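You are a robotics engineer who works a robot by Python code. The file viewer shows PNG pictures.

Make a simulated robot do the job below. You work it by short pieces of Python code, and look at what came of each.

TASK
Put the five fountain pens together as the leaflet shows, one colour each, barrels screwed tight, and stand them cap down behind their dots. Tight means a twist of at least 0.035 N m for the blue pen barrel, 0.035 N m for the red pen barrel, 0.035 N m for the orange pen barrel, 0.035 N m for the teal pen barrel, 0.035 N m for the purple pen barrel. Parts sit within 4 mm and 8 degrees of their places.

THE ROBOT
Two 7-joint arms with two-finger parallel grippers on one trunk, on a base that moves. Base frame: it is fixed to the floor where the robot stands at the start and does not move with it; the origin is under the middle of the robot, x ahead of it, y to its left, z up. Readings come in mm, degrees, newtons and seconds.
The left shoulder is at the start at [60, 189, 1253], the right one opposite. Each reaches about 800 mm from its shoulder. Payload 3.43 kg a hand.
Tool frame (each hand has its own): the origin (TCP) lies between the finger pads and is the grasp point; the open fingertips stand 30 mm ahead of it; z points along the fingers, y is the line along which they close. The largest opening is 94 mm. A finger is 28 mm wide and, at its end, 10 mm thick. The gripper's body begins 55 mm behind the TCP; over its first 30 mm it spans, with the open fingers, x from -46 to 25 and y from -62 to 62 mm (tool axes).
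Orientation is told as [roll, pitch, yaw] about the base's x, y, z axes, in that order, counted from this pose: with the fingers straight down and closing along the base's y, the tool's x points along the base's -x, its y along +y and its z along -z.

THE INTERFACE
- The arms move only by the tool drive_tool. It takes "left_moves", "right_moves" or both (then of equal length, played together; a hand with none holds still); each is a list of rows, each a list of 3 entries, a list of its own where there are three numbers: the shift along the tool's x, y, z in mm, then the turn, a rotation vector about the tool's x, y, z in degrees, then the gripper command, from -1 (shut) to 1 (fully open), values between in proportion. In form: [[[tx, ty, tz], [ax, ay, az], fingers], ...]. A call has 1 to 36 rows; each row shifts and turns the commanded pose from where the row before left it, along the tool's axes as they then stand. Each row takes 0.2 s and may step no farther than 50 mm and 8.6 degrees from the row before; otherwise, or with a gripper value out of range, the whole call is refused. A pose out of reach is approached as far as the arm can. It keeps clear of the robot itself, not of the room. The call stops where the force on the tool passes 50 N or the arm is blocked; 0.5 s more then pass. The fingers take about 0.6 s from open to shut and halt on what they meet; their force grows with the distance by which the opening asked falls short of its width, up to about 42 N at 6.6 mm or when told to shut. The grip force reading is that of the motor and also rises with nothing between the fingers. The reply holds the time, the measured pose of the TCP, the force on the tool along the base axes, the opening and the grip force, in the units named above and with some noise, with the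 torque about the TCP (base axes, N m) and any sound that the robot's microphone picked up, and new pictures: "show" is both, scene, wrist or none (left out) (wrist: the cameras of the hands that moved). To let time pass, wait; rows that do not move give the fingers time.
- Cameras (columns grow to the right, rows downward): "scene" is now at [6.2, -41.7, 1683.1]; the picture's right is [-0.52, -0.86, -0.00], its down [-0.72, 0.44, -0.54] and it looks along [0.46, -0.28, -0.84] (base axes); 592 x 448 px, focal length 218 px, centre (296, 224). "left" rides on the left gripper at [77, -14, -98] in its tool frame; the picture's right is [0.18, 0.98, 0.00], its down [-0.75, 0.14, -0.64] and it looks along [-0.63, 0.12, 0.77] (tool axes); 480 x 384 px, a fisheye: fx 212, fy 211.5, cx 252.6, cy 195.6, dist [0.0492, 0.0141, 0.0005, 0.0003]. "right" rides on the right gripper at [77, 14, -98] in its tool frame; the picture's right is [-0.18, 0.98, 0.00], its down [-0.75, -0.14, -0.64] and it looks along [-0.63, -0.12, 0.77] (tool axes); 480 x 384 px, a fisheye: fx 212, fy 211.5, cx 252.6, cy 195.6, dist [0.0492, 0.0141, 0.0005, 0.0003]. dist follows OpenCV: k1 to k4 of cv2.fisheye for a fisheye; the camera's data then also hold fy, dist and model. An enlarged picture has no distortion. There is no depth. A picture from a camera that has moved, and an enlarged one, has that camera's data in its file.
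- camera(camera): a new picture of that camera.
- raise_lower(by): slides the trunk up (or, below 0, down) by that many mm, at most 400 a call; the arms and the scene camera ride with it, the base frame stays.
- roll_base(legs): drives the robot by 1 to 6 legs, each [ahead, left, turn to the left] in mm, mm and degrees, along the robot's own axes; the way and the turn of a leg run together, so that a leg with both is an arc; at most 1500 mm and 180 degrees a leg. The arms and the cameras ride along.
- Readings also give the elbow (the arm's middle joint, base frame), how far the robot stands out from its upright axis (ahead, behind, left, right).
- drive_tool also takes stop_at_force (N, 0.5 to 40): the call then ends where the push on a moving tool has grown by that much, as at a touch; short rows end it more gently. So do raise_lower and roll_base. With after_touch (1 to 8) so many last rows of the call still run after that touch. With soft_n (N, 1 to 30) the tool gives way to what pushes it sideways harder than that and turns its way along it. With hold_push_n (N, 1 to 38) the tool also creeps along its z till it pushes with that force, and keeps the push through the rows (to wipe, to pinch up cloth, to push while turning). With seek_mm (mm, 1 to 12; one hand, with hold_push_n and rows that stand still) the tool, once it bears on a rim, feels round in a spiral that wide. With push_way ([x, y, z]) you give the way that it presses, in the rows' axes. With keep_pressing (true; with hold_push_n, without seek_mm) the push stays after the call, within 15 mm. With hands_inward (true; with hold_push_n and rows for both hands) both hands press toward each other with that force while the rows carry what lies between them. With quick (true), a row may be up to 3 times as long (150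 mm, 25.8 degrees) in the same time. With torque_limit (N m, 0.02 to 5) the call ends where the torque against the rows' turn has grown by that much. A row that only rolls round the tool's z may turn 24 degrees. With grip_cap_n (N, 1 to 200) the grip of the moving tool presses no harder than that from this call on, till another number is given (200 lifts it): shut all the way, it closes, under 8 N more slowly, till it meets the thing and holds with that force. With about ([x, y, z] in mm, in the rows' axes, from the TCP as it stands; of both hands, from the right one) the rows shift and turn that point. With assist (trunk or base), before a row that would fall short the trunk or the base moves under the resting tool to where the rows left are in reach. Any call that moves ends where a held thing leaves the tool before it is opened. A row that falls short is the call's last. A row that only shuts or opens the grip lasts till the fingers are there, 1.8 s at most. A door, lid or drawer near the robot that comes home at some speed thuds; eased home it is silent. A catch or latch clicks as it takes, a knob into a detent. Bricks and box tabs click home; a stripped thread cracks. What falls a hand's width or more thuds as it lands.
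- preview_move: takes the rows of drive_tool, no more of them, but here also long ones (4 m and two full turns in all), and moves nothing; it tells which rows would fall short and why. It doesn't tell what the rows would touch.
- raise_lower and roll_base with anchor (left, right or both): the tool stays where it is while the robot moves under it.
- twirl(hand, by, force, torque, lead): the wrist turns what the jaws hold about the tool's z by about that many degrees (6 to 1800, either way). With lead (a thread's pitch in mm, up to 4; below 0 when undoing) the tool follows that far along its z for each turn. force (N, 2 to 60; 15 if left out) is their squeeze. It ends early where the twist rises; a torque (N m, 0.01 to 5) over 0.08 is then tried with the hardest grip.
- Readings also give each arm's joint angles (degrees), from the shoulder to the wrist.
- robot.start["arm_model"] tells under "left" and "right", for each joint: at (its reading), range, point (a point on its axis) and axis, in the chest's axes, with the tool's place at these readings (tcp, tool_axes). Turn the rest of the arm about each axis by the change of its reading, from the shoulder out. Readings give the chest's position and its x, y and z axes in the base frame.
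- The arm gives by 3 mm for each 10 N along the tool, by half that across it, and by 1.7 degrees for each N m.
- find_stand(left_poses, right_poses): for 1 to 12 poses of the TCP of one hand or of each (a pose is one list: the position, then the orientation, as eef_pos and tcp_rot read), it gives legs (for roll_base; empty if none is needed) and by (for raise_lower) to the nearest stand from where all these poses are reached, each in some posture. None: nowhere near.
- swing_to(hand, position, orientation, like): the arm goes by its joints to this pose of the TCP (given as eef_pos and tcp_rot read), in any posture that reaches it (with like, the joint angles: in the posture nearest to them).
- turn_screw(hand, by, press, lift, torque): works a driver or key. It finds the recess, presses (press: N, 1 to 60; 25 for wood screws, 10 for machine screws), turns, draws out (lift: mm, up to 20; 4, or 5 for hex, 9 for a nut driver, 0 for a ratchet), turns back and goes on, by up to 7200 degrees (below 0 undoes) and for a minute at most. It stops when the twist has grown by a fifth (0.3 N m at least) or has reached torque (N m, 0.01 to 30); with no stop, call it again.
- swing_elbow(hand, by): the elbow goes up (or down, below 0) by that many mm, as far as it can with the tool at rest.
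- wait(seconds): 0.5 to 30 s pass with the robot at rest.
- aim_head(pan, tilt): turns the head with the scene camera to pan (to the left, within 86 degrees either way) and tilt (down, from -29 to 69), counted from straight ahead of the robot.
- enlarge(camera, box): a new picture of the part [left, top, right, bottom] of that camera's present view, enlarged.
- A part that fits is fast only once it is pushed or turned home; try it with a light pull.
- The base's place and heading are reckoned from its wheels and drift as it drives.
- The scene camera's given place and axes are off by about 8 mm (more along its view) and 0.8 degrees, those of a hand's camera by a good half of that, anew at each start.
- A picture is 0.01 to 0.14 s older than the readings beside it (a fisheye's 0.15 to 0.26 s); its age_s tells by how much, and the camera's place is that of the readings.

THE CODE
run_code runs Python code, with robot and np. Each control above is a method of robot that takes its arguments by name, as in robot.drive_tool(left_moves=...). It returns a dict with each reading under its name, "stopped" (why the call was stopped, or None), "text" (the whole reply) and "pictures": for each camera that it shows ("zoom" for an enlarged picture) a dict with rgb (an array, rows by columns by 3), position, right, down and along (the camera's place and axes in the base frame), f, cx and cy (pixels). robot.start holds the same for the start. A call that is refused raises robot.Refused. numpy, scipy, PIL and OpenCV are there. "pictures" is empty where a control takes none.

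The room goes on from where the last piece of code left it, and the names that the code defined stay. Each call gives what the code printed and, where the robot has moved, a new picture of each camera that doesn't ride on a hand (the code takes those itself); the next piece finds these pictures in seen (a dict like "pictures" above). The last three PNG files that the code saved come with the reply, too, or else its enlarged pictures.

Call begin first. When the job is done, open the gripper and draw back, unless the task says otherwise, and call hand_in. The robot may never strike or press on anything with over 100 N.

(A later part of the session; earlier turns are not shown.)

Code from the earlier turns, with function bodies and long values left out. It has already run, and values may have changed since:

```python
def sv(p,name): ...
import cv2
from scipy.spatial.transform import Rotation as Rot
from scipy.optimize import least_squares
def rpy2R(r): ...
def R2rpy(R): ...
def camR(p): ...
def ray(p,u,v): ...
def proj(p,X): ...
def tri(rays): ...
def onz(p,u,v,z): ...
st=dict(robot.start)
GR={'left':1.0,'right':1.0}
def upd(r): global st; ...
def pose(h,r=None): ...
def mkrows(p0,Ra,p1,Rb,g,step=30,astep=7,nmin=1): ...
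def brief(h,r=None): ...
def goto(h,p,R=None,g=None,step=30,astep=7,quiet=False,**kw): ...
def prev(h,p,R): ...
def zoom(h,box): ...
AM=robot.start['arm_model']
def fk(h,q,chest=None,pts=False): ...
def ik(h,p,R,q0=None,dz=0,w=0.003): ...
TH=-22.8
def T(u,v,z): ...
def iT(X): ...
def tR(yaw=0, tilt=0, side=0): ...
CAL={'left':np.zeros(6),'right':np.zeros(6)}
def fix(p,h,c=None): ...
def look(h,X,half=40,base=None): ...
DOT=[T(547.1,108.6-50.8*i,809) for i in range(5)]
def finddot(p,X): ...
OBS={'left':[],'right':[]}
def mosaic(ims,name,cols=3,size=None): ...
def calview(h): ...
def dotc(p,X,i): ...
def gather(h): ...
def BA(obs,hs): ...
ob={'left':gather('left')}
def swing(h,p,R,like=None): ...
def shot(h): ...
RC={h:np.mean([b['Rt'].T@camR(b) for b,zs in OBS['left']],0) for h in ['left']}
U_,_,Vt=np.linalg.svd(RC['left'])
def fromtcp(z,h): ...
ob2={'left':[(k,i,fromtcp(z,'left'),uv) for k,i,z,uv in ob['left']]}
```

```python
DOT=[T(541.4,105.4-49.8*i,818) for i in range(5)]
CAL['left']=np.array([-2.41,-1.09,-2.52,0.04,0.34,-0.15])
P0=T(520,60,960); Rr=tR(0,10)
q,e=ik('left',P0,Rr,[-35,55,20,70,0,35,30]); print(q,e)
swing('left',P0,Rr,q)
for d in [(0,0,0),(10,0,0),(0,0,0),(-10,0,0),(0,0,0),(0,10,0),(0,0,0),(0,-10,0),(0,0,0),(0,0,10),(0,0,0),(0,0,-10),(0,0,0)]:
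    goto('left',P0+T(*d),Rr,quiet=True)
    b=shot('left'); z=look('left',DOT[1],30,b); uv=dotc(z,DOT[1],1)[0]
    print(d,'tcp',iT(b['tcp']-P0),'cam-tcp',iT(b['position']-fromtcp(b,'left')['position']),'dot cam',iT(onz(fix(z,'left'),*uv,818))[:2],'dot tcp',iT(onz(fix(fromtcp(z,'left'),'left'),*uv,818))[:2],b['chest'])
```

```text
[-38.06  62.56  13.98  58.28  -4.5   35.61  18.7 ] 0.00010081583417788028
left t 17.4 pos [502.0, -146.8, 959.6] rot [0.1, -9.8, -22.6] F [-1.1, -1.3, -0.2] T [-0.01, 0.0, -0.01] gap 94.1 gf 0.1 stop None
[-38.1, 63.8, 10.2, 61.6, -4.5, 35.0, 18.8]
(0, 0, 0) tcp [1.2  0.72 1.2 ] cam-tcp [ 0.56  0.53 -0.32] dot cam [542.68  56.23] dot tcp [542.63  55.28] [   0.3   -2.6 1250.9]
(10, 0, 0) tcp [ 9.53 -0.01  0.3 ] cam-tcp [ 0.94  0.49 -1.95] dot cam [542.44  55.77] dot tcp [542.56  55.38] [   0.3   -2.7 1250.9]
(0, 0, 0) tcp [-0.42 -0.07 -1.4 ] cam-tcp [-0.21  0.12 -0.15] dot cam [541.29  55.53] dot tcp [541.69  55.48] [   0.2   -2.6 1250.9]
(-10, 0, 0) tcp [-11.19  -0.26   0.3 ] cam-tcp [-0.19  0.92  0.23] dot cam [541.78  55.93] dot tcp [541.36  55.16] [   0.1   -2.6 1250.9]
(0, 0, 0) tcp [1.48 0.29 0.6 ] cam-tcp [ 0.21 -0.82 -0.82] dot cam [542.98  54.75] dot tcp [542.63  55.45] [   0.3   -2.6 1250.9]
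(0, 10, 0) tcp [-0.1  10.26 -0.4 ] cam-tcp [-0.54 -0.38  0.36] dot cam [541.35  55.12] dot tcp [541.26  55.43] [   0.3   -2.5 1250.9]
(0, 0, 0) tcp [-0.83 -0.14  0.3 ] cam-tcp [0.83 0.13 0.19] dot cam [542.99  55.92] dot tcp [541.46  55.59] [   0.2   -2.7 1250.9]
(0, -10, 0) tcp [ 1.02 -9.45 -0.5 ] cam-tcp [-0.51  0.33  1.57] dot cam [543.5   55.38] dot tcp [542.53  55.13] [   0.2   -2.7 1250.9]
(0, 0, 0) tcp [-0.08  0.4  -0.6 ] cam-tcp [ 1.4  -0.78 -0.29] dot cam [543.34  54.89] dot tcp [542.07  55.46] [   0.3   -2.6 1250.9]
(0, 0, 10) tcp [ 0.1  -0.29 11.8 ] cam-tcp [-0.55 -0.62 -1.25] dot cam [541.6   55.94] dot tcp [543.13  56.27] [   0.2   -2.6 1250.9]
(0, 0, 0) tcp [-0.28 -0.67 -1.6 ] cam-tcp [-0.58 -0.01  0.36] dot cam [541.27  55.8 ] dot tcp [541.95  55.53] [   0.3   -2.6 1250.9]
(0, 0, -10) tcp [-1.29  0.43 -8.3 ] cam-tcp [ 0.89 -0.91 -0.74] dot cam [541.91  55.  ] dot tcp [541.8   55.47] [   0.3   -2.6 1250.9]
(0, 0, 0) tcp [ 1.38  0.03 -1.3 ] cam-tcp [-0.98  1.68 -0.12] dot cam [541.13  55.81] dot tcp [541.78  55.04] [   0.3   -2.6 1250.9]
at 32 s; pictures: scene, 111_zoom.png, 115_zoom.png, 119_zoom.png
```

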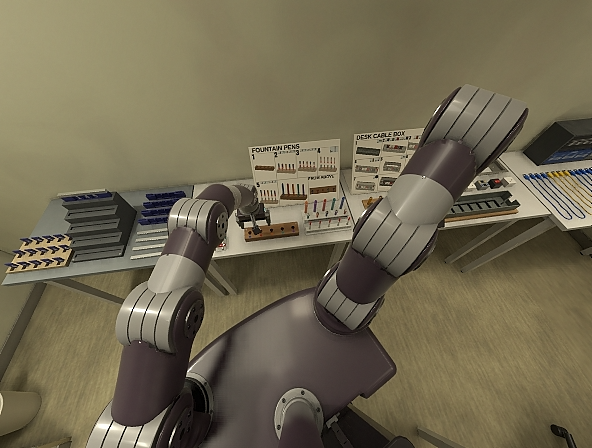

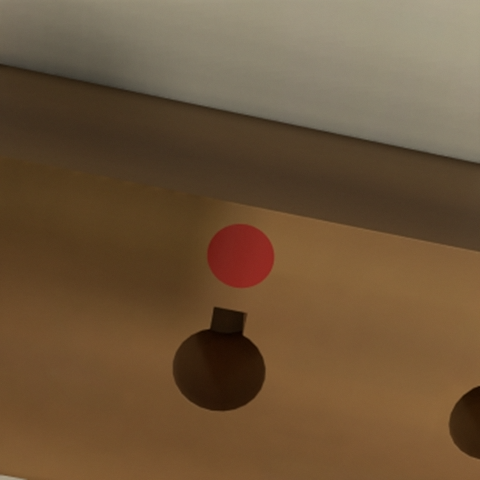

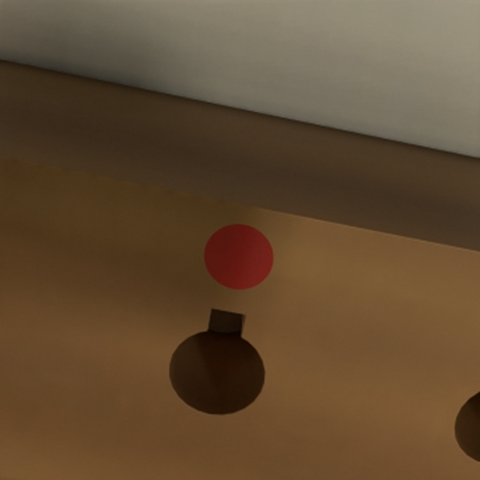

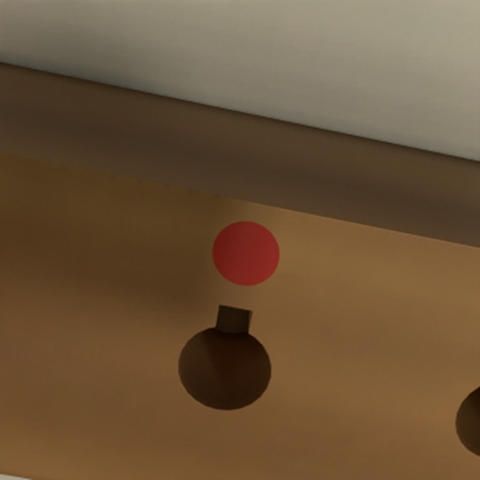

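```python
CMD={h:pose(h) for h in ['left','right']}
def sync(h): CMD[h]=pose(h)
def goto(h,p,R=None,g=None,step=30,astep=7,quiet=False,extra=0,**kw):
    p0,Ra=CMD[h]
    if R is None: R=Ra
    if g is not None: GR[h]=g
    p=np.array(p,float)
    rows=mkrows(p0,Ra,p,R,GR[h],step,astep)+[[[0,0,0],[0,0,0],float(GR[h])]]*extra
    bad=False
    for i in range(0,len(rows),36):
        r=upd(robot.drive_tool(**{h+'_moves':rows[i:i+36]},**kw))
        if r['stopped'] or 'out of reach' in r['text']: bad=True; break
    if bad:
        sync(h); print('!!',[l for l in r['text'].split('\n') if 'reach' in l or 'stop' in l])
    else: CMD[h]=(p,R)
    if not quiet or bad: tb(h)
    r['bad']=bad
    return r
def tb(h):
    p,R=pose(h); c,Rc=CMD[h]
    print(h,'t',st['clock'],'pos',iT(p),'d',iT(p-c),'dR',iT(np.degrees(Rot.from_matrix(R@Rc.T).as_rotvec())),'F',iT(st.get(h+'_mean force',st[h+'_contact_force'])),'Tq',iT(st[h+'_ft_torque']),'gap',st[h+'_finger_gap'],'gf',st[h+'_finger_force'],'stop',st['stopped'])
def fromcmd(z,h):
    q=dict(z); q['tcp'],q['Rt']=CMD[h]; return fromtcp(q,h)
for d in [(0,0,0),(10,0,0),(0,0,0),(-10,0,0),(0,0,0),(0,10,0),(0,0,0),(0,-10,0),(0,0,0),(0,0,10),(0,0,0),(0,0,-10),(0,0,0),(0.3,0,0),(0.6,0,0),(0.6,0.3,0),(0.6,0.6,0)]:
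    goto('left',P0+T(*d),Rr,quiet=True)
    b=shot('left'); z=look('left',DOT[1],30,b); uv=dotc(z,DOT[1],1)[0]
    print(d,'tcp-cmd',iT(b['tcp']-CMD['left'][0]),'dot cam',iT(onz(fix(z,'left'),*uv,818))[:2],'dot tcp',iT(onz(fix(fromtcp(z,'left'),'left'),*uv,818))[:2],'dot cmd',iT(onz(fix(fromcmd(z,'left'),'left'),*uv,818))[:2])
sv(b,'a.png')
```

```text
(0, 0, 0) tcp-cmd [-0.26  0.32  0.1 ] dot cam [541.11  55.05] dot tcp [541.82  55.14] dot cmd [541.75  55.02]
(10, 0, 0) tcp-cmd [ 0.02 -0.67 -1.3 ] dot cam [541.9   56.06] dot tcp [542.85  54.4 ] dot cmd [543.18  55.36]
(0, 0, 0) tcp-cmd [-1.66 -0.49  1.7 ] dot cam [542.15  55.91] dot tcp [542.22  54.79] dot cmd [542.71  55.39]
(-10, 0, 0) tcp-cmd [-0.88 -0.24 -0.8 ] dot cam [541.53  55.37] dot tcp [541.65  54.83] dot cmd [542.69  55.31]
(0, 0, 0) tcp-cmd [-0.65  1.24  0.8 ] dot cam [543.17  57.11] dot tcp [542.34  55.75] dot cmd [542.56  54.93]
(0, 10, 0) tcp-cmd [ 0.34 -0.53 -0.2 ] dot cam [541.69  56.31] dot tcp [542.24  54.95] dot cmd [541.96  55.95]
(0, 0, 0) tcp-cmd [-0.35 -0.26 -1.3 ] dot cam [543.16  56.13] dot tcp [542.02  54.83] dot cmd [543.03  55.62]
(0, -10, 0) tcp-cmd [ 0.74 -0.32 -2.3 ] dot cam [542.35  55.5 ] dot tcp [542.23  54.72] dot cmd [542.7   55.73]
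(0, 0, 0) tcp-cmd [-0.3  -1.65 -2.1 ] dot cam [541.97  56.  ] dot tcp [540.96  54.79] dot cmd [542.34  57.03]
(0, 0, 10) tcp-cmd [-1.59  0.63 -0.4 ] dot cam [541.48  55.41] dot tcp [541.03  55.98] dot cmd [542.8   55.86]
(0, 0, 0) tcp-cmd [-0.07  1.16 -1.5 ] dot cam [543.11  55.18] dot tcp [542.46  56.06] dot cmd [543.31  55.44]
(0, 0, -10) tcp-cmd [-0.89 -0.27 -0.4 ] dot cam [542.67  55.03] dot tcp [542.    55.61] dot cmd [543.1   56.33]
(0, 0, 0) tcp-cmd [-0.28  0.1  -1.5 ] dot cam [542.25  55.11] dot tcp [541.65  54.94] dot cmd [542.7   55.39]
(0.3, 0, 0) tcp-cmd [-0.58  0.1  -1.5 ] dot cam [542.28  55.14] dot tcp [541.64  54.98] dot cmd [542.99  55.42]
(0.6, 0, 0) tcp-cmd [0.17 0.43 0.3 ] dot cam [542.8   54.66] dot tcp [542.91  55.84] dot cmd [542.57  55.85]
(0.6, 0.3, 0) tcp-cmd [0.17 0.13 0.2 ] dot cam [542.8   54.68] dot tcp [542.85  55.84] dot cmd [542.56  56.16]
(0.6, 0.6, 0) tcp-cmd [ 0.17 -0.17  0.2 ] dot cam [542.82  54.68] dot tcp [542.86  55.84] dot cmd [542.57  56.46]
at 49 s; pictures: scene, a.png
```

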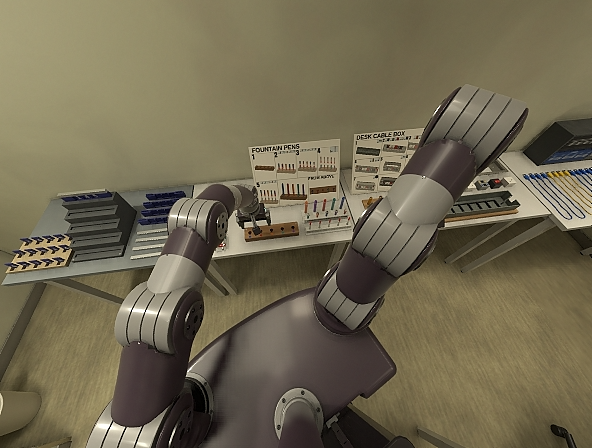

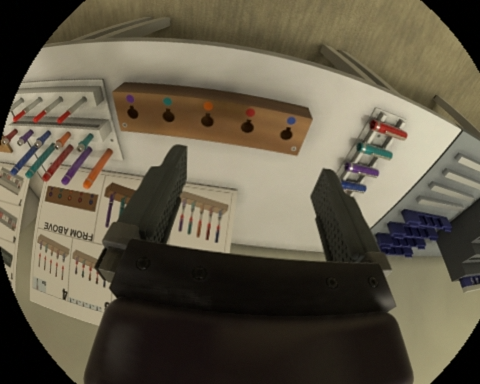

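```python
RC['right']=None
def est(z):
    # blend of TCP reading and camera reading (independent noises)
    h=z['h']; q=dict(z); a=z['tcp']+z['Rt']@np.array([77,-14 if h=='left' else 14,-98.])
    q['position']=0.6*a+0.4*np.array(z['position']); return q
def F(z): return fix(est(z),z['h'])
goto('left',T(480,230,920),tR(0,10))
b1=shot('left'); A1=look('left',T(590,245,805),75,b1); 
goto('left',T(530,120,900),tR(40,35))
b2=shot('left'); A2=look('left',T(590,245,805),75,b2); 
print(st['left_joint angles'])
mosaic([b1,b2],'a.png'); mosaic([cv2.resize(A1['rgb'],None,fx=1.5,fy=1.5),cv2.resize(A2['rgb'],None,fx=1.5,fy=1.5)],'b.png')
```

```text
left t 51.2 pos [480.76 230.19 916.9 ] d [ 0.76  0.19 -3.1 ] dR [-0.2  -0.    0.07] F [-1.02  0.11 -0.7 ] Tq [0.02 0.02 0.  ] gap 94.1 gf 0.1 stop None
left t 53.6 pos [531.33 119.43 898.9 ] d [ 1.33 -0.57 -1.1 ] dR [-0.06 -0.18  0.09] F [-0.62  0.17 -0.6 ] Tq [-0.01 -0.04 -0.02] gap 94.1 gf 0.1 stop None
[-41.2, 59.9, 47.2, 32.3, -58.4, 35.0, 106.2]
at 54 s; pictures: scene, a.png, b.png
```

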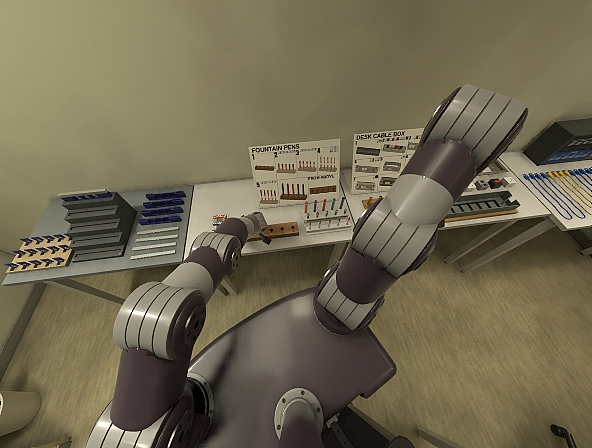

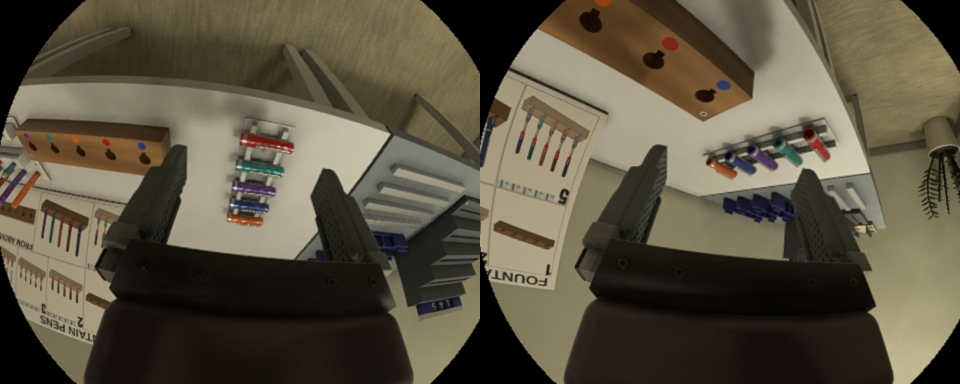

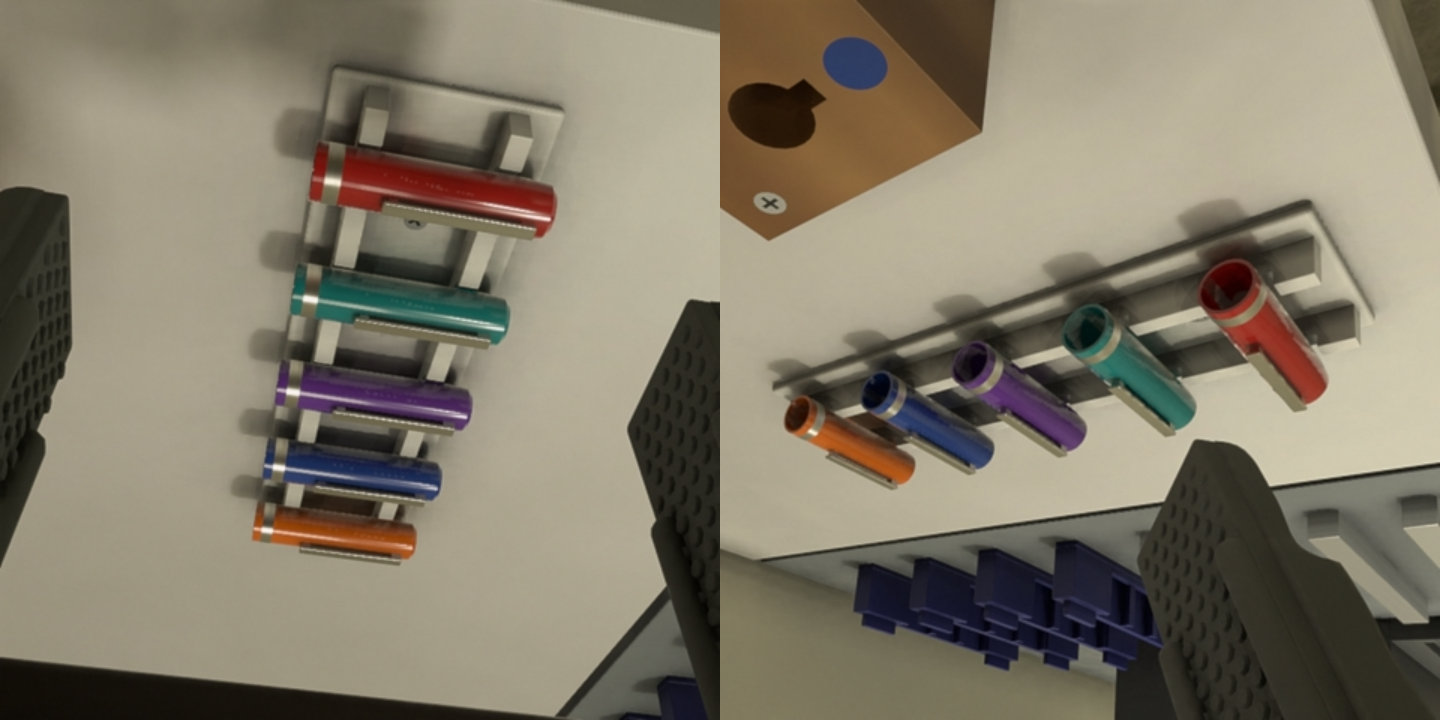

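```python
def t2(a,b,pa,pb,s=1.5,off=720):
    X,e=tri([ray(F(pa),(a[0]+.5)/s-.5,(a[1]+.5)/s-.5),ray(F(pb),(b[0]-off+.5)/s-.5,(b[1]+.5)/s-.5)]); return iT(X),e
for n,a,b in [('red mouth',(314,171),(1229,289)),('teal',(295,289),(1087,329)),('purple',(279,384),(974,364)),('blue',(266,458),(881,394)),('orange',(256,521),(800,415)),
  ('red clip end',(535,233),(1301,408)),('red clip tip',(384,209),(1253,352)),('or clip end',(401,561),(895,486)),('plate',(334,67),(1308,202)),('plate2',(565,111),(1374,316)),('rail top',(362,108),(1320,270))]:
    print(n,t2(a,b,A1,A2))
print('block corner',iT(onz(F(A2),(982-720)/1.5,131/1.5,818)),iT(onz(F(A2),(768-720)/1.5,240/1.5,818)),'hole',iT(onz(F(A2),(771-720)/1.5,115/1.5,818)),'dot',iT(onz(F(A2),(855-720)/1.5,63/1.5,818)))
```

```text
red mouth (array([522.98, 220.14, 803.39]), [0.89, 0.89])
teal (array([563.26, 220.68, 802.5 ]), [0.98, 0.98])
purple (array([602.89, 220.97, 802.97]), [1.12, 1.12])
blue (array([641.62, 221.04, 803.51]), [0.55, 0.55])
orange (array([683.17, 221.57, 801.97]), [0.54, 0.54])
red clip end (array([523.19, 276.8 , 811.9 ]), [1.01, 1.01])
red clip tip (array([523.64, 238.28, 812.28]), [1.16, 1.16])
or clip end (array([683.8 , 278.11, 810.56]), [0.77, 0.77])
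plate (array([504.52, 221.08, 785.1 ]), [1.2, 1.2])
plate2 (array([503.99, 280.57, 785.28]), [1.2, 1.2])
rail top (array([504.58, 228.72, 800.11]), [1.63, 1.63])
block corner [532.07 128.99 818.  ] [590.95 129.11 818.  ] hole [561.72 104.39 818.  ] dot [540.82 104.74 818.  ]
at 54 s; pictures: none, as the robot has not moved
```

```python
def ikb(h,p,R,q0,bu,bv,hd,dz):
    # hypothetical base at T(bu,bv), heading TH+hd
    Rb=Rot.from_euler('z',TH+hd,degrees=True).as_matrix()
    return ik(h,Rb.T@(p-T(bu,bv,0)),Rb.T@R,q0,dz,w=0.02)
def marg(h,q):
    rg=np.array(AM[h]['range']); return np.minimum(q-rg[:,0],rg[:,1]-q)
for (bu,bv,hd,dz) in [(150,100,0,-50),(180,150,0,-50),(180,0,0,-50),(180,200,0,0),(150,250,0,-50)]:
    print((bu,bv,hd,dz))
    for h,q0,q1 in [('left',[-10,50,40,60,-40,40,-60],[-35,50,60,40,20,-35,-10]),('right',[-10,50,40,60,40,20,60],[-10,50,60,40,0,-35,0])]:
        for nm,p,R,qq in [('pick',T(523,238,820),tR(-90,-30),q0),('pick',T(683,238,820),tR(-90,-30),q0),('place',T(545,105,850),tR(0,60),q1),('place',T(545,-95,850),tR(0,60),q1)]:
            q,e=ikb(h,p,R,qq,bu,bv,hd,dz); print('  ',h,nm,q.round(),round(e,1))
```

```text
(150, 100, 0, -50)
   left pick [-26.  41.  61.  65. -48.  37. -20.] 0.0
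   left pick [-18.  72.  27.  43. -36.  54. -46.] 0.0
   left place [-50.  36.  82.  65.  49. -62.   2.] 0.0
   left place [-68.  62.  49.  47.  82. -54. -26.] 0.0
   right pick [-36.  42.  67.  47.  79.  24.  51.] 0.0
   right pick [-25.  81.  17.  37.  45.  40.  81.] 0.0
   right place [-51.  38.  77.  67.  50. -62.   2.] 0.0
   right place [  2.  30.  92.  73.  -2. -76.  -1.] 0.0
(180, 150, 0, -50)
   left pick [-36.  42.  59.  67. -41.  38. -16.] 0.0
   left pick [-25.  70.  28.  47. -34.  54. -40.] 0.0
   left place [-62.  39.  77.  64.  62. -60.  -0.] 0.0
   left place [-74.  70.  39.  41.  92. -56. -35.] 0.0
   right pick [-32.  30.  84.  47.  86.  25.  40.] 0.0
   right pick [-22.  66.  33.  47.  55.  35.  65.] 0.0
   right place [-49.  34.  85.  72.  45. -68.   9.] 0.0
   right place [ 24.  31.  93.  75. -21. -78.  -8.] 0.0
(180, 0, 0, -50)
   left pick [-11.  27.  81.  64. -66.  33. -16.] 0.0
   left pick [ -7.  59.  41.  51. -47.  43. -44.] 0.0
   left place [-33.  30.  93.  73.  30. -74.   9.] 0.0
   left place [-66.  45.  69.  59.  70. -57.  -7.] 0.0
   right pick [-49.  53.  53.  45.  76.  20.  68.] 0.0
   right pick [-36.  94.   4.  28.  38.  41. 100.] 0.1
   right place [-67.  48.  63.  62.  71. -57.  -8.] 0.0
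   right place [-37.  32.  90.  74.  33. -73.  10.] 0.0
(180, 200, 0, 0)
   left pick [-42.  58.  50.  56. -34.  41. -17.] 0.0
   left pick [-30.  99. -12.  58. -32.  54. -37.] 5.8
   left place [-66.  58.  66.  50.  69. -58.  -7.] 0.0
   left place [-75. 101.  11.  25. 102. -59. -50.] 0.1
   right pick [-24.  39.  87.  39.  87.  27.  30.] 0.0
   right pick [-16.  74.  34.  42.  57.  35.  57.] 0.0
   right place [-37.  46.  91.  59.  33. -73.  10.] 0.0
   right place [ 40.  46.  90.  59. -36. -72. -10.] 0.0
(150, 250, 0, -50)
   left pick [-44.  58.  41.  56. -27.  51. -24.] 0.0
   left pick [-32.  92. -12.  59. -30.  54. -39.] 28.0
   left place [-65.  53.  59.  52.  74. -54. -17.] 0.0
   left place [-73. 114. -12.  20. 109. -60. -68.] 10.6
   right pick [-14.  31.  79.  56.  78.  30.  30.] 0.0
   right pick [-9. 67. 32. 47. 50. 40. 59.] 0.0
   right place [-16.  31.  91.  73.  14. -74.   4.] 0.0
   right place [ 45.  35.  82.  69. -42. -65.  -5.] 0.0
at 54 s; pictures: none, as the robot has not moved
```

```python
goto('left',T(480,150,990),tR(20,20))
goto('left',[350,150,1030],rpy2R([0,0,0]))
print(st['left_joint angles'],st['stands out'])
r=upd(robot.roll_base(legs=[[0,0,-23.0]])); print(r['robot x, y, heading'],r['stopped'])
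cur=iT([r['robot x, y, heading'][0],r['robot x, y, heading'][1],0]); print(cur)
r=upd(robot.roll_base(legs=[[float(150-cur[0]),float(30-cur[1]),0]])); print(r['text'])
r=upd(robot.aim_head(pan=0,tilt=62))
sync('left');sync('right')
```

```text
left t 55.3 pos [479.02 151.25 990.2 ] d [-0.98  1.25  0.2 ] dR [ 0.14 -0.38 -0.1 ] F [0.49 0.64 0.3 ] Tq [ 0.02 -0.04  0.02] gap 94.1 gf 0.0 stop None
left t 58.0 pos [ 266.26  273.66 1029.  ] d [ 1.73 -0.25 -1.  ] dR [ 0.12 -0.28 -0.3 ] F [-0.98  0.02  0.6 ] Tq [ 0.   -0.03  0.  ] gap 94.1 gf 0.0 stop None
[-7.5, 10.1, 39.4, 111.8, 0.0, 18.2, 7.2] [396.0, 230.0, 261.0, 591.0]
[-0.8, -3.6, -23.8] None
[ 0.66 -3.63  0.  ]
clock: 61.8
left_eef_pos: [532.9, -34.8, 1029.3]
left_tcp_rot: [0.1, -0.4, -24.0]
left_contact_force: [0.2, 0.2, -0.4]
left_ft_torque: [0.01, 0.0, -0.03]
left_finger_gap: 94.1
left_finger_force: 0.1
left_joint angles: [-7.5, 10.1, 39.4, 111.8, -0.1, 18.2, 7.3]
left_elbow: [429.8, 30.8, 1480.8]
right_eef_pos: [98.4, -585.6, 1091.0]
right_tcp_rot: [0.1, 0.1, -23.7]
right_contact_force: [0.3, 0.2, 0.1]
right_ft_torque: [0.02, -0.04, 0.04]
right_finger_gap: 94.4
right_finger_force: 0.1
right_joint angles: [71.5, 20.2, 16.7, 109.2, -0.1, 34.0, -71.5]
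right_elbow: [115.9, -406.4, 1502.2]
trunk travel left (down, up): [-819.0, 171.0]
robot x, y, heading: [151.7, -31.5, -23.6]
stands out: [396.0, 259.0, 266.0, 591.0]
chest position: [152.3, -32.4, 1247.5]
chest axes: [[0.9158, -0.4017, -0.0005], [0.4017, 0.9158, 0.0011], [0.0, -0.0012, 1.0]]
head pan, tilt: [-31.0, 57.5]
at 63 s; pictures: scene
```

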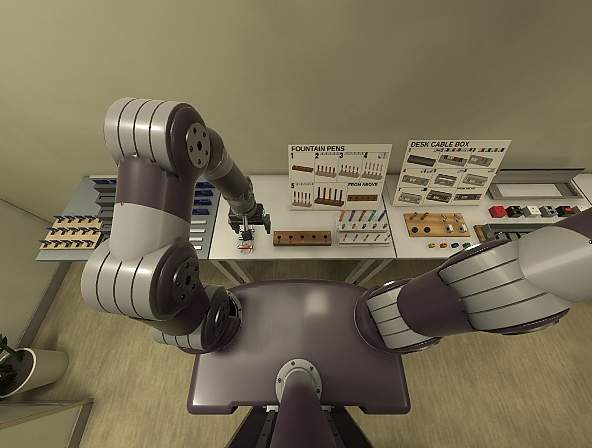

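```python
r=upd(robot.raise_lower(by=-40)); sync('left');sync('right'); tb('left'); tb('right')
for h in ['left','right']:
    p,R=fk(h,st[h+'_joint angles']); print(iT(p-pose(h)[0]))
goto('right',T(400,-300,1030),tR(0,0))
goto('right',T(500,-60,980),tR(0,0))
print(st['right_joint angles'])
OBS={'left':[],'right':[]}
b,zs=calview('right'); mosaic([b]+zs,'a.png')
```

```text
left t 64.2 pos [504.71 174.52 988.3 ] d [0. 0. 0.] dR [0. 0. 0.] F [-0.46  0.57 -1.  ] Tq [0.04 0.01 0.  ] gap 94.1 gf 0.1 stop None
right t 64.2 pos [ 317.89 -502.04 1053.  ] d [0. 0. 0.] dR [0. 0. 0.] F [ 0.78  0.22 -0.2 ] Tq [ 0.02 -0.    0.01] gap 94.4 gf 0.1 stop None
[-0.06  1.83  1.74]
[-0.88  2.6   0.33]
right t 66.8 pos [ 398.1  -299.32 1028.  ] d [-1.9   0.68 -2.  ] dR [-0.1 -0.1 -0.2] F [-0.08 -0.58  0.6 ] Tq [0.01 0.02 0.06] gap 94.4 gf 0.0 stop None
right t 69.2 pos [496.11 -57.66 981.2 ] d [-3.89  2.34  1.2 ] dR [-0.2 -0.1 -0.2] F [-0.67  0.04  0.8 ] Tq [-0.04 -0.01 -0.02] gap 94.4 gf 0.1 stop None
[-20.7, 20.3, 28.6, 115.5, -1.0, 15.7, 21.0]
at 70 s; pictures: scene, a.png
```

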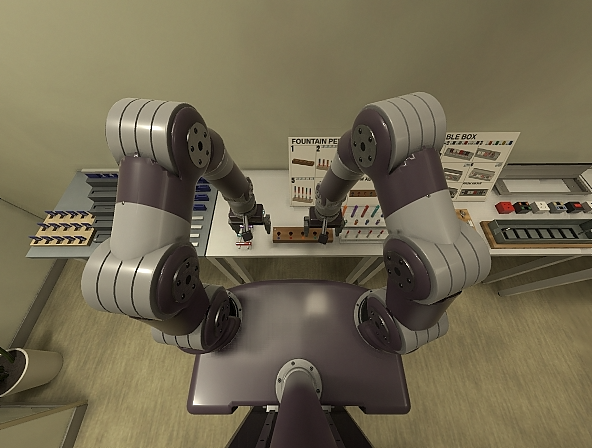

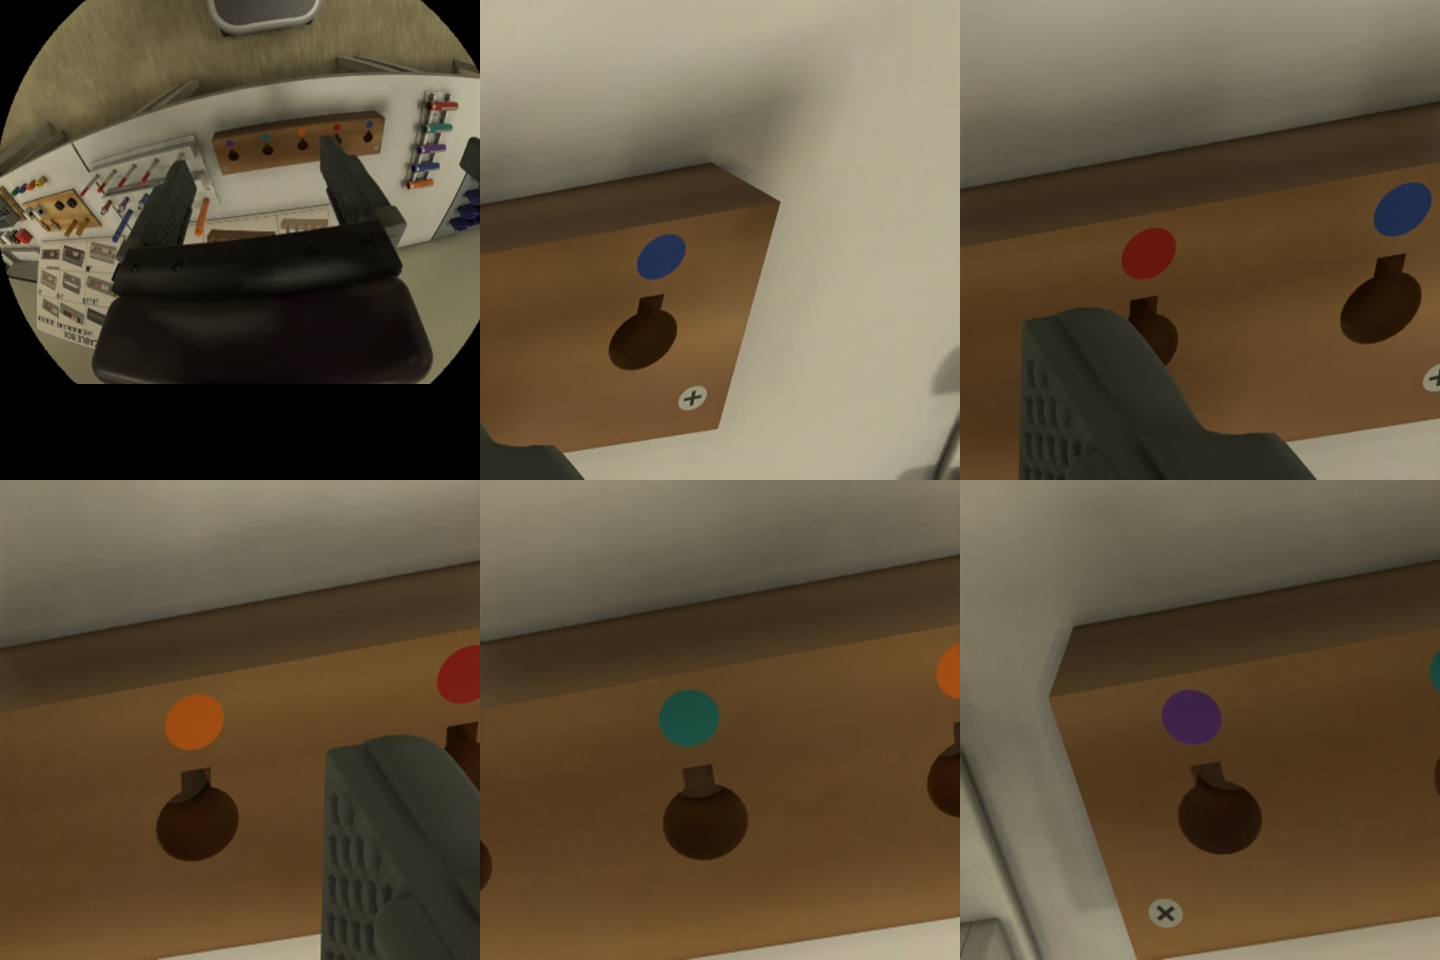

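```python
def blend(h,a=0.5):
    p,R=pose(h); c,Rc=CMD[h]
    CMD[h]=(c+a*(p-c),Rot.from_rotvec(a*Rot.from_matrix(R@Rc.T).as_rotvec()).as_matrix()@Rc)
def go(h,p,R=None,**kw):
    d=np.linalg.norm(np.array(p)-CMD[h][0]); r=goto(h,p,R,**kw)
    if not r['bad']: blend(h,0.6 if d>60 else 0.3)
    return r
sync('right')
go('left',T(480,330,990),tR(0,0))
ims=[]
for p,a in [((530,0,900),(0,0)),((540,60,880),(0,0)),((540,-50,890),(0,0)),((560,0,950),(0,0)),((540,30,900),(35,0)),((540,-20,900),(-35,0)),((520,0,890),(0,-15)),((540,0,900),(60,0)),((480,0,940),(0,0))]:
    r=go('right',T(*p),tR(*a),quiet=True)
    if r['bad']: break
    b,zs=calview('right'); ims.append(b); print(b['q'])
mosaic(ims,'a.png')
```

```text
left t 72.0 pos [479.74 328.36 991.1 ] d [-0.26 -1.64  1.1 ] dR [-0.2 -0.   0.2] F [ 0.14 -0.59 -0.2 ] Tq [-0.01 -0.02  0.  ] gap 94.1 gf 0.0 stop None
[-27.2  39.8  28.8  97.6   0.8  13.9  25.3]
[-34.2  47.2  26.   88.7   0.6  18.1  32.5]
[-19.1  38.6  31.3  99.6  -1.3  10.2  19.1]
[-25.4  34.6  25.   97.   -0.5  23.6  25.2]
[-30.9  41.2  27.7  93.5  -1.2  17.3  -3.8]
[-23.2  38.2  30.3  97.5   1.5  14.   56. ]
[-24.5  45.5  27.7  87.8  10.7  33.1  13.7]
[-26.4  37.2  32.9  93.9  -0.1  16.  -34.3]
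[-31.3  24.6  35.3 108.1   0.2  11.8  30. ]
at 92 s; pictures: scene, a.png
```

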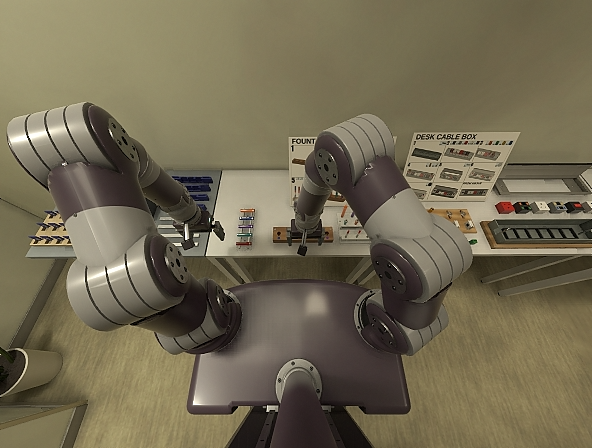

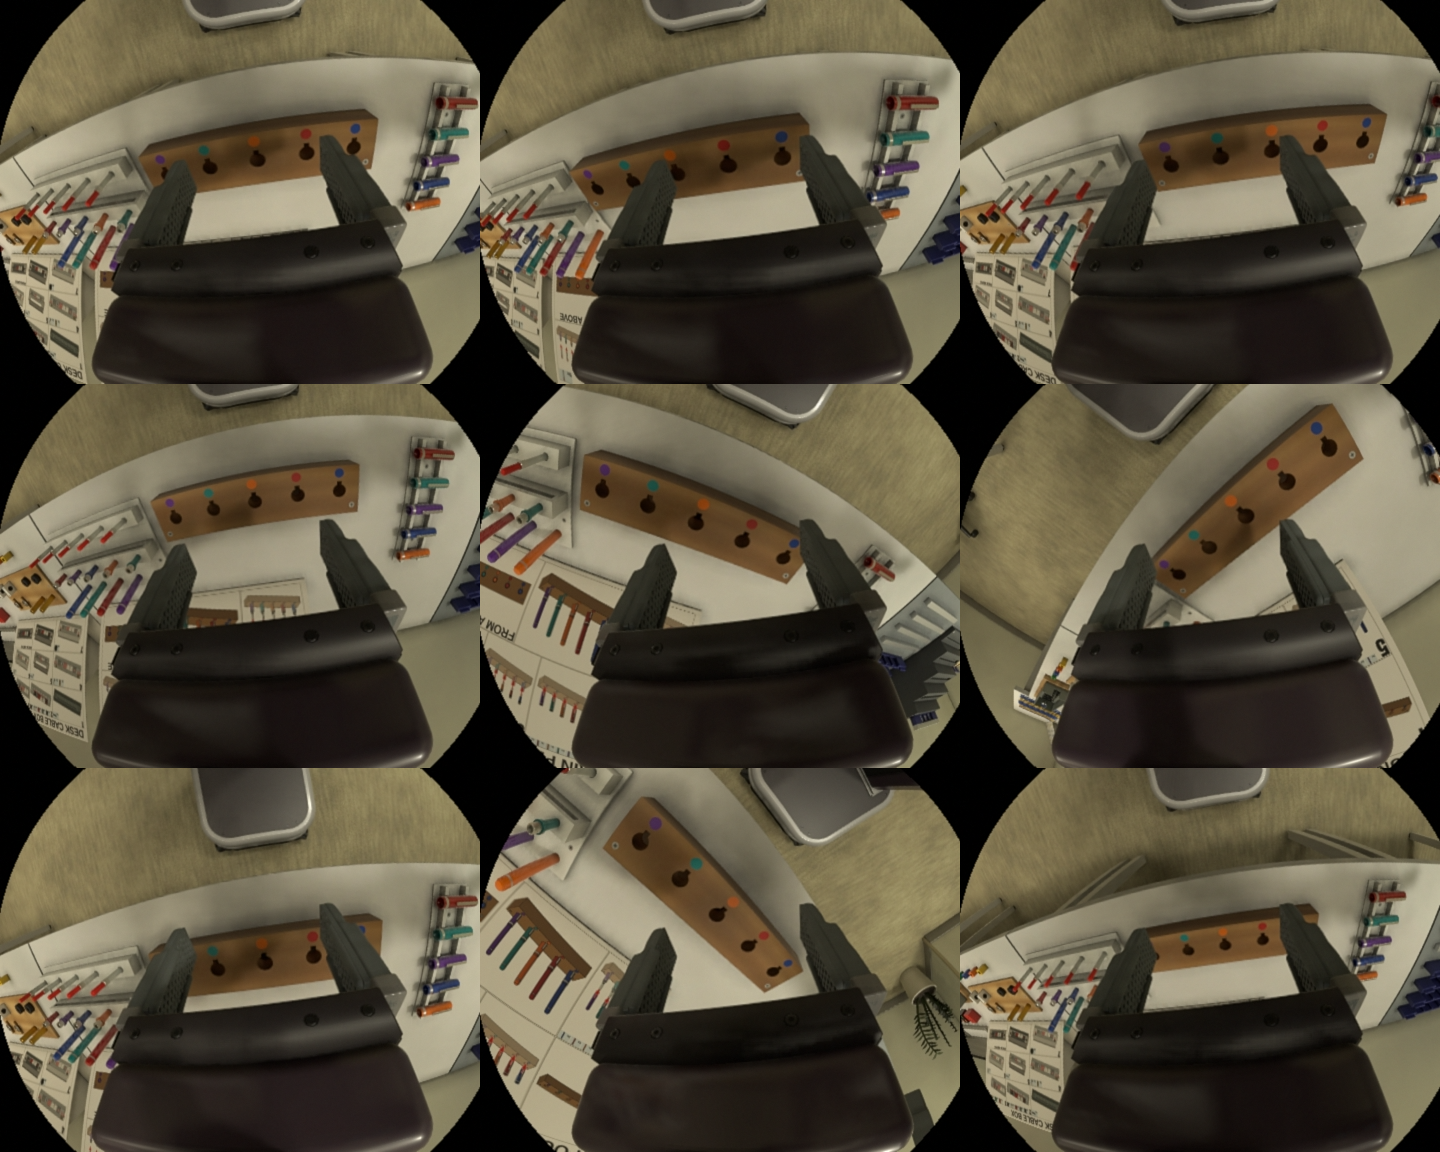

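```python
go('right',T(450,-250,1000),tR(0,0))
ims=[]
for p,a in [((520,110,950),(0,0)),((540,60,890),(0,0)),((540,0,900),(-35,0)),((540,50,900),(30,0)),((540,80,900),(-70,0)),((530,40,900),(-20,-10))]:
    r=go('left',T(*p),tR(*a),quiet=True)
    if r['bad']: break
    b,zs=calview('left'); ims.append(b); print(b['q'])
q,e=ik('left',T(540,80,890),tR(0,55),[-45,36,82,65,40,-60,0]); print(q,e)
r=robot.preview_move(left_moves=mkrows(*CMD['left'],T(540,80,890),tR(0,55),1,30,7)); print(r['text'])
mosaic(ims,'a.png')
```

```text
right t 94.7 pos [ 449.25 -250.7  1000.1 ] d [-0.75 -0.7   0.1 ] dR [0.2 0.  0.1] F [ 0.27 -0.65  0.5 ] Tq [-0.01 -0.01  0.03] gap 94.4 gf 0.0 stop None
[-18.7  20.   41.4 101.6   0.6  17.   19.2]
[-24.9  34.4  41.1  89.   -0.6  15.2  26.2]
[-32.9  37.4  37.2  84.2  -0.4  21.3  -0.8]
[-26.3  34.   39.7  88.8   0.5  17.5  56.6]
[-22.2  32.   41.3  91.4  -0.3  15.  -46.8]
[-27.6  39.1  35.5  83.5   2.9  31.9   5.9]
[-40.51  21.65  84.49  79.37  39.12 -59.22   4.19] 9.425891716383523e-05
left hand would fall short: row 9, 10 (row 9: joint 3, 7 at its end (1 is at the shoulder); short by 3.0 mm and 3.0 degrees; another posture of the arm reaches the last pose; with assist the robot looks for a place from which the rows are in reach)
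at 111 s; pictures: scene, a.png
```

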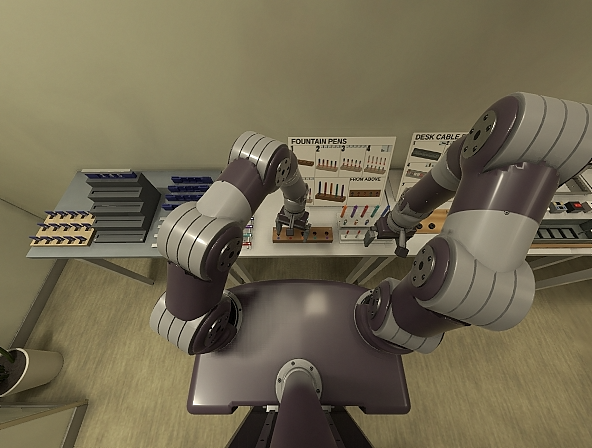

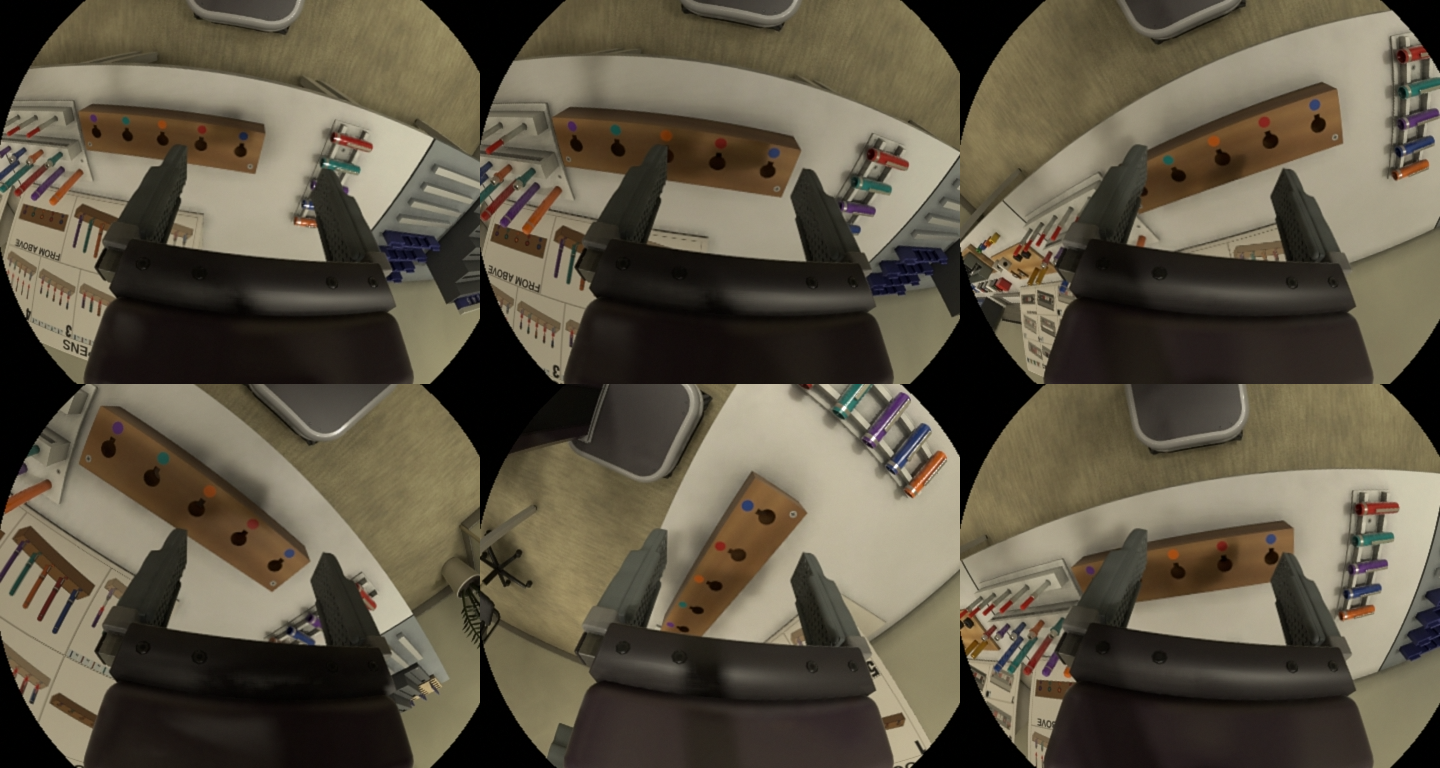

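```python
go('left',T(520,100,960),tR(0,0))
q,e=ik('left',T(520,100,950),tR(0,55),[-45,36,82,65,40,-60,0]); print(q,e)
swing('left',T(520,100,950),tR(0,55),q); sync('left')
ims=[]
for p,a in [((530,100,900),(0,55)),((530,20,890),(0,55)),((530,-60,890),(0,55))]:
    r=go('left',T(*p),tR(*a),quiet=True)
    if r['bad']: break
    b,zs=calview('left'); ims.append(b); print(b['q'])
mosaic(ims,'a.png')
def BA2(obs,hs,sp=0.45,sr=0.1,si=0.04):
    vs=sorted({(h,k) for h in hs for k,i,z,uv in obs[h]}); idx={v:j for j,v in enumerate(vs)}
    pre={h:[(k,i,est(z),uv) for k,i,z,uv in obs[h]] for h in hs}
    n0=15+6*len(hs)
    def f(x):
        P=x[:15].reshape(5,3); o=[]
        for j,h in enumerate(hs):
            c=x[15+6*j:21+6*j]; Rc=Rot.from_rotvec(np.radians(c[3:])).as_matrix()
            for k,i,z,uv in pre[h]:
                e=x[n0+6*idx[h,k]:][:6]; R=camR(z)
                oo=z['position']+R@c[:3]+e[:3]
                d=np.array([(uv[0]-z['cx'])/z['f'],(uv[1]-z['cy'])/z['f'],1]); d=R@Rc@d/np.linalg.norm(d); d=d+np.cross(np.radians(e[3:]),d)
                o+=list(np.cross(P[i]-oo,d)/si)
        for j,h in enumerate(hs):
            c=x[15+6*j:21+6*j]; o+=list(c[:3]/3)+list(c[3:]/0.35)
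        E=x[n0:].reshape(-1,6); o+=list((E/[sp,sp,sp,sr,sr,sr]).ravel())
        return np.array(o)
    s=least_squares(f,np.r_[np.ravel(DOT),np.zeros(6*len(hs)+6*len(vs))])
    n=3*sum(len(obs[h]) for h in hs); e=np.linalg.norm(s.fun[:n].reshape(-1,3),axis=1)*si
    print('res rms',np.sqrt((e**2).mean()),e.max()); print('sd',np.sqrt(np.diag(np.linalg.inv(s.jac.T@s.jac)))[:n0])
    for P in s.x[:15].reshape(5,3): print(iT(P))
    print(s.x[15:n0].reshape(-1,6))
    for v,E in zip(vs,s.x[n0:].reshape(-1,6)): print(v,iT(E[:3]),iT(E[3:]))
    return s.x
import io,contextlib
with contextlib.redirect_stdout(io.StringIO()): ob={h:gather(h) for h in ['left','right']}
print({h:len(ob[h]) for h in ob})
x=BA2(ob,['left','right'])
```

```text
left t 112.6 pos [518.17  99.91 959.8 ] d [-1.83 -0.09 -0.2 ] dR [-0.3  0.1 -0.2] F [-0.09 -0.04 -0.2 ] Tq [-0.02  0.05 -0.02] gap 94.1 gf 0.0 stop None
[-40.     6.9   80.46  99.41  38.19 -60.23   5.03] 0.00018746132878060502
left t 114.5 pos [518.2, -109.7, 950.1] rot [0.1, -54.9, -23.0] F [-0.7, -0.1, 0.3] T [-0.01, 0.03, 0.04] gap 94.1 gf 0.1 stop None
[-40.0, 6.4, 77.0, 103.7, 38.0, -60.4, 5.2]
[-37.6  19.7  81.1  89.6  34.9 -63.4   7.1]
[-52.8  28.1  73.3  81.4  52.3 -56.6   2.5]
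[-61.4  36.5  62.9  73.9  66.4 -52.2  -7.2]
{'left': 42, 'right': 45}
res rms 0.03560513754271077 0.12259851407325031
sd [0.29 0.32 0.46 0.28 0.29 0.44 0.28 0.29 0.43 0.3  0.33 0.43 0.33 0.39 0.44 0.38 0.38 0.42 0.09 0.08 0.07 0.41 0.4  0.47 0.08 0.08 0.08]
[542.36 100.8  812.06]
[541.85  50.82 812.03]
[541.34   0.8  812.01]
[540.82 -49.22 811.98]
[540.3  -99.3  811.93]
[[-0.61 -6.58 -1.77 -0.2  -0.12  0.04]
 [-0.03 -0.47 -2.05 -0.21 -0.28  0.28]]
('left', 0) [-0.04  0.11 -0.26] [ 0.03  0.03 -0.  ]
('left', 1) [-0.45 -0.27  0.11] [0.08 0.06 0.06]
('left', 2) [0.04 0.05 0.22] [-0.02 -0.02 -0.02]
('left', 3) [ 0.39 -0.14 -0.32] [-0.08 -0.04 -0.  ]
('left', 4) [0.1  0.32 0.25] [-0.05 -0.03 -0.09]
('left', 5) [ 0.15 -0.   -0.31] [ 0.   -0.    0.05]
('left', 6) [0.05 0.79 0.55] [ 0.09 -0.07  0.01]
('left', 7) [-0.57 -0.6   0.21] [-0.05  0.01  0.05]
('left', 8) [ 0.44 -0.07 -0.52] [-0.04  0.04 -0.07]
('right', 0) [ 0.4   0.23 -0.78] [ 0.02 -0.01  0.01]
('right', 1) [ 0.27  0.65 -0.49] [ 0.02 -0.01  0.03]
('right', 2) [-0.13  0.03 -0.09] [ 0.07  0.02 -0.02]
('right', 3) [-0.17 -0.09  0.64] [ 0.08 -0.02  0.01]
('right', 4) [-0.09  0.43  0.02] [-0.06  0.02 -0.05]
('right', 5) [ 0.03 -0.63  0.19] [-0.03 -0.02 -0.  ]
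('right', 6) [ 0.11 -0.37 -0.25] [-0.05 -0.01 -0.  ]
('right', 7) [-0.08 -1.07  0.45] [-0.14 -0.01  0.05]
('right', 8) [-0.14  0.32  0.68] [ 0.09 -0.01  0.02]
('right', 9) [-0.3   0.33 -0.29] [ 0.05  0.1  -0.03]
at 119 s; pictures: scene, a.png
```

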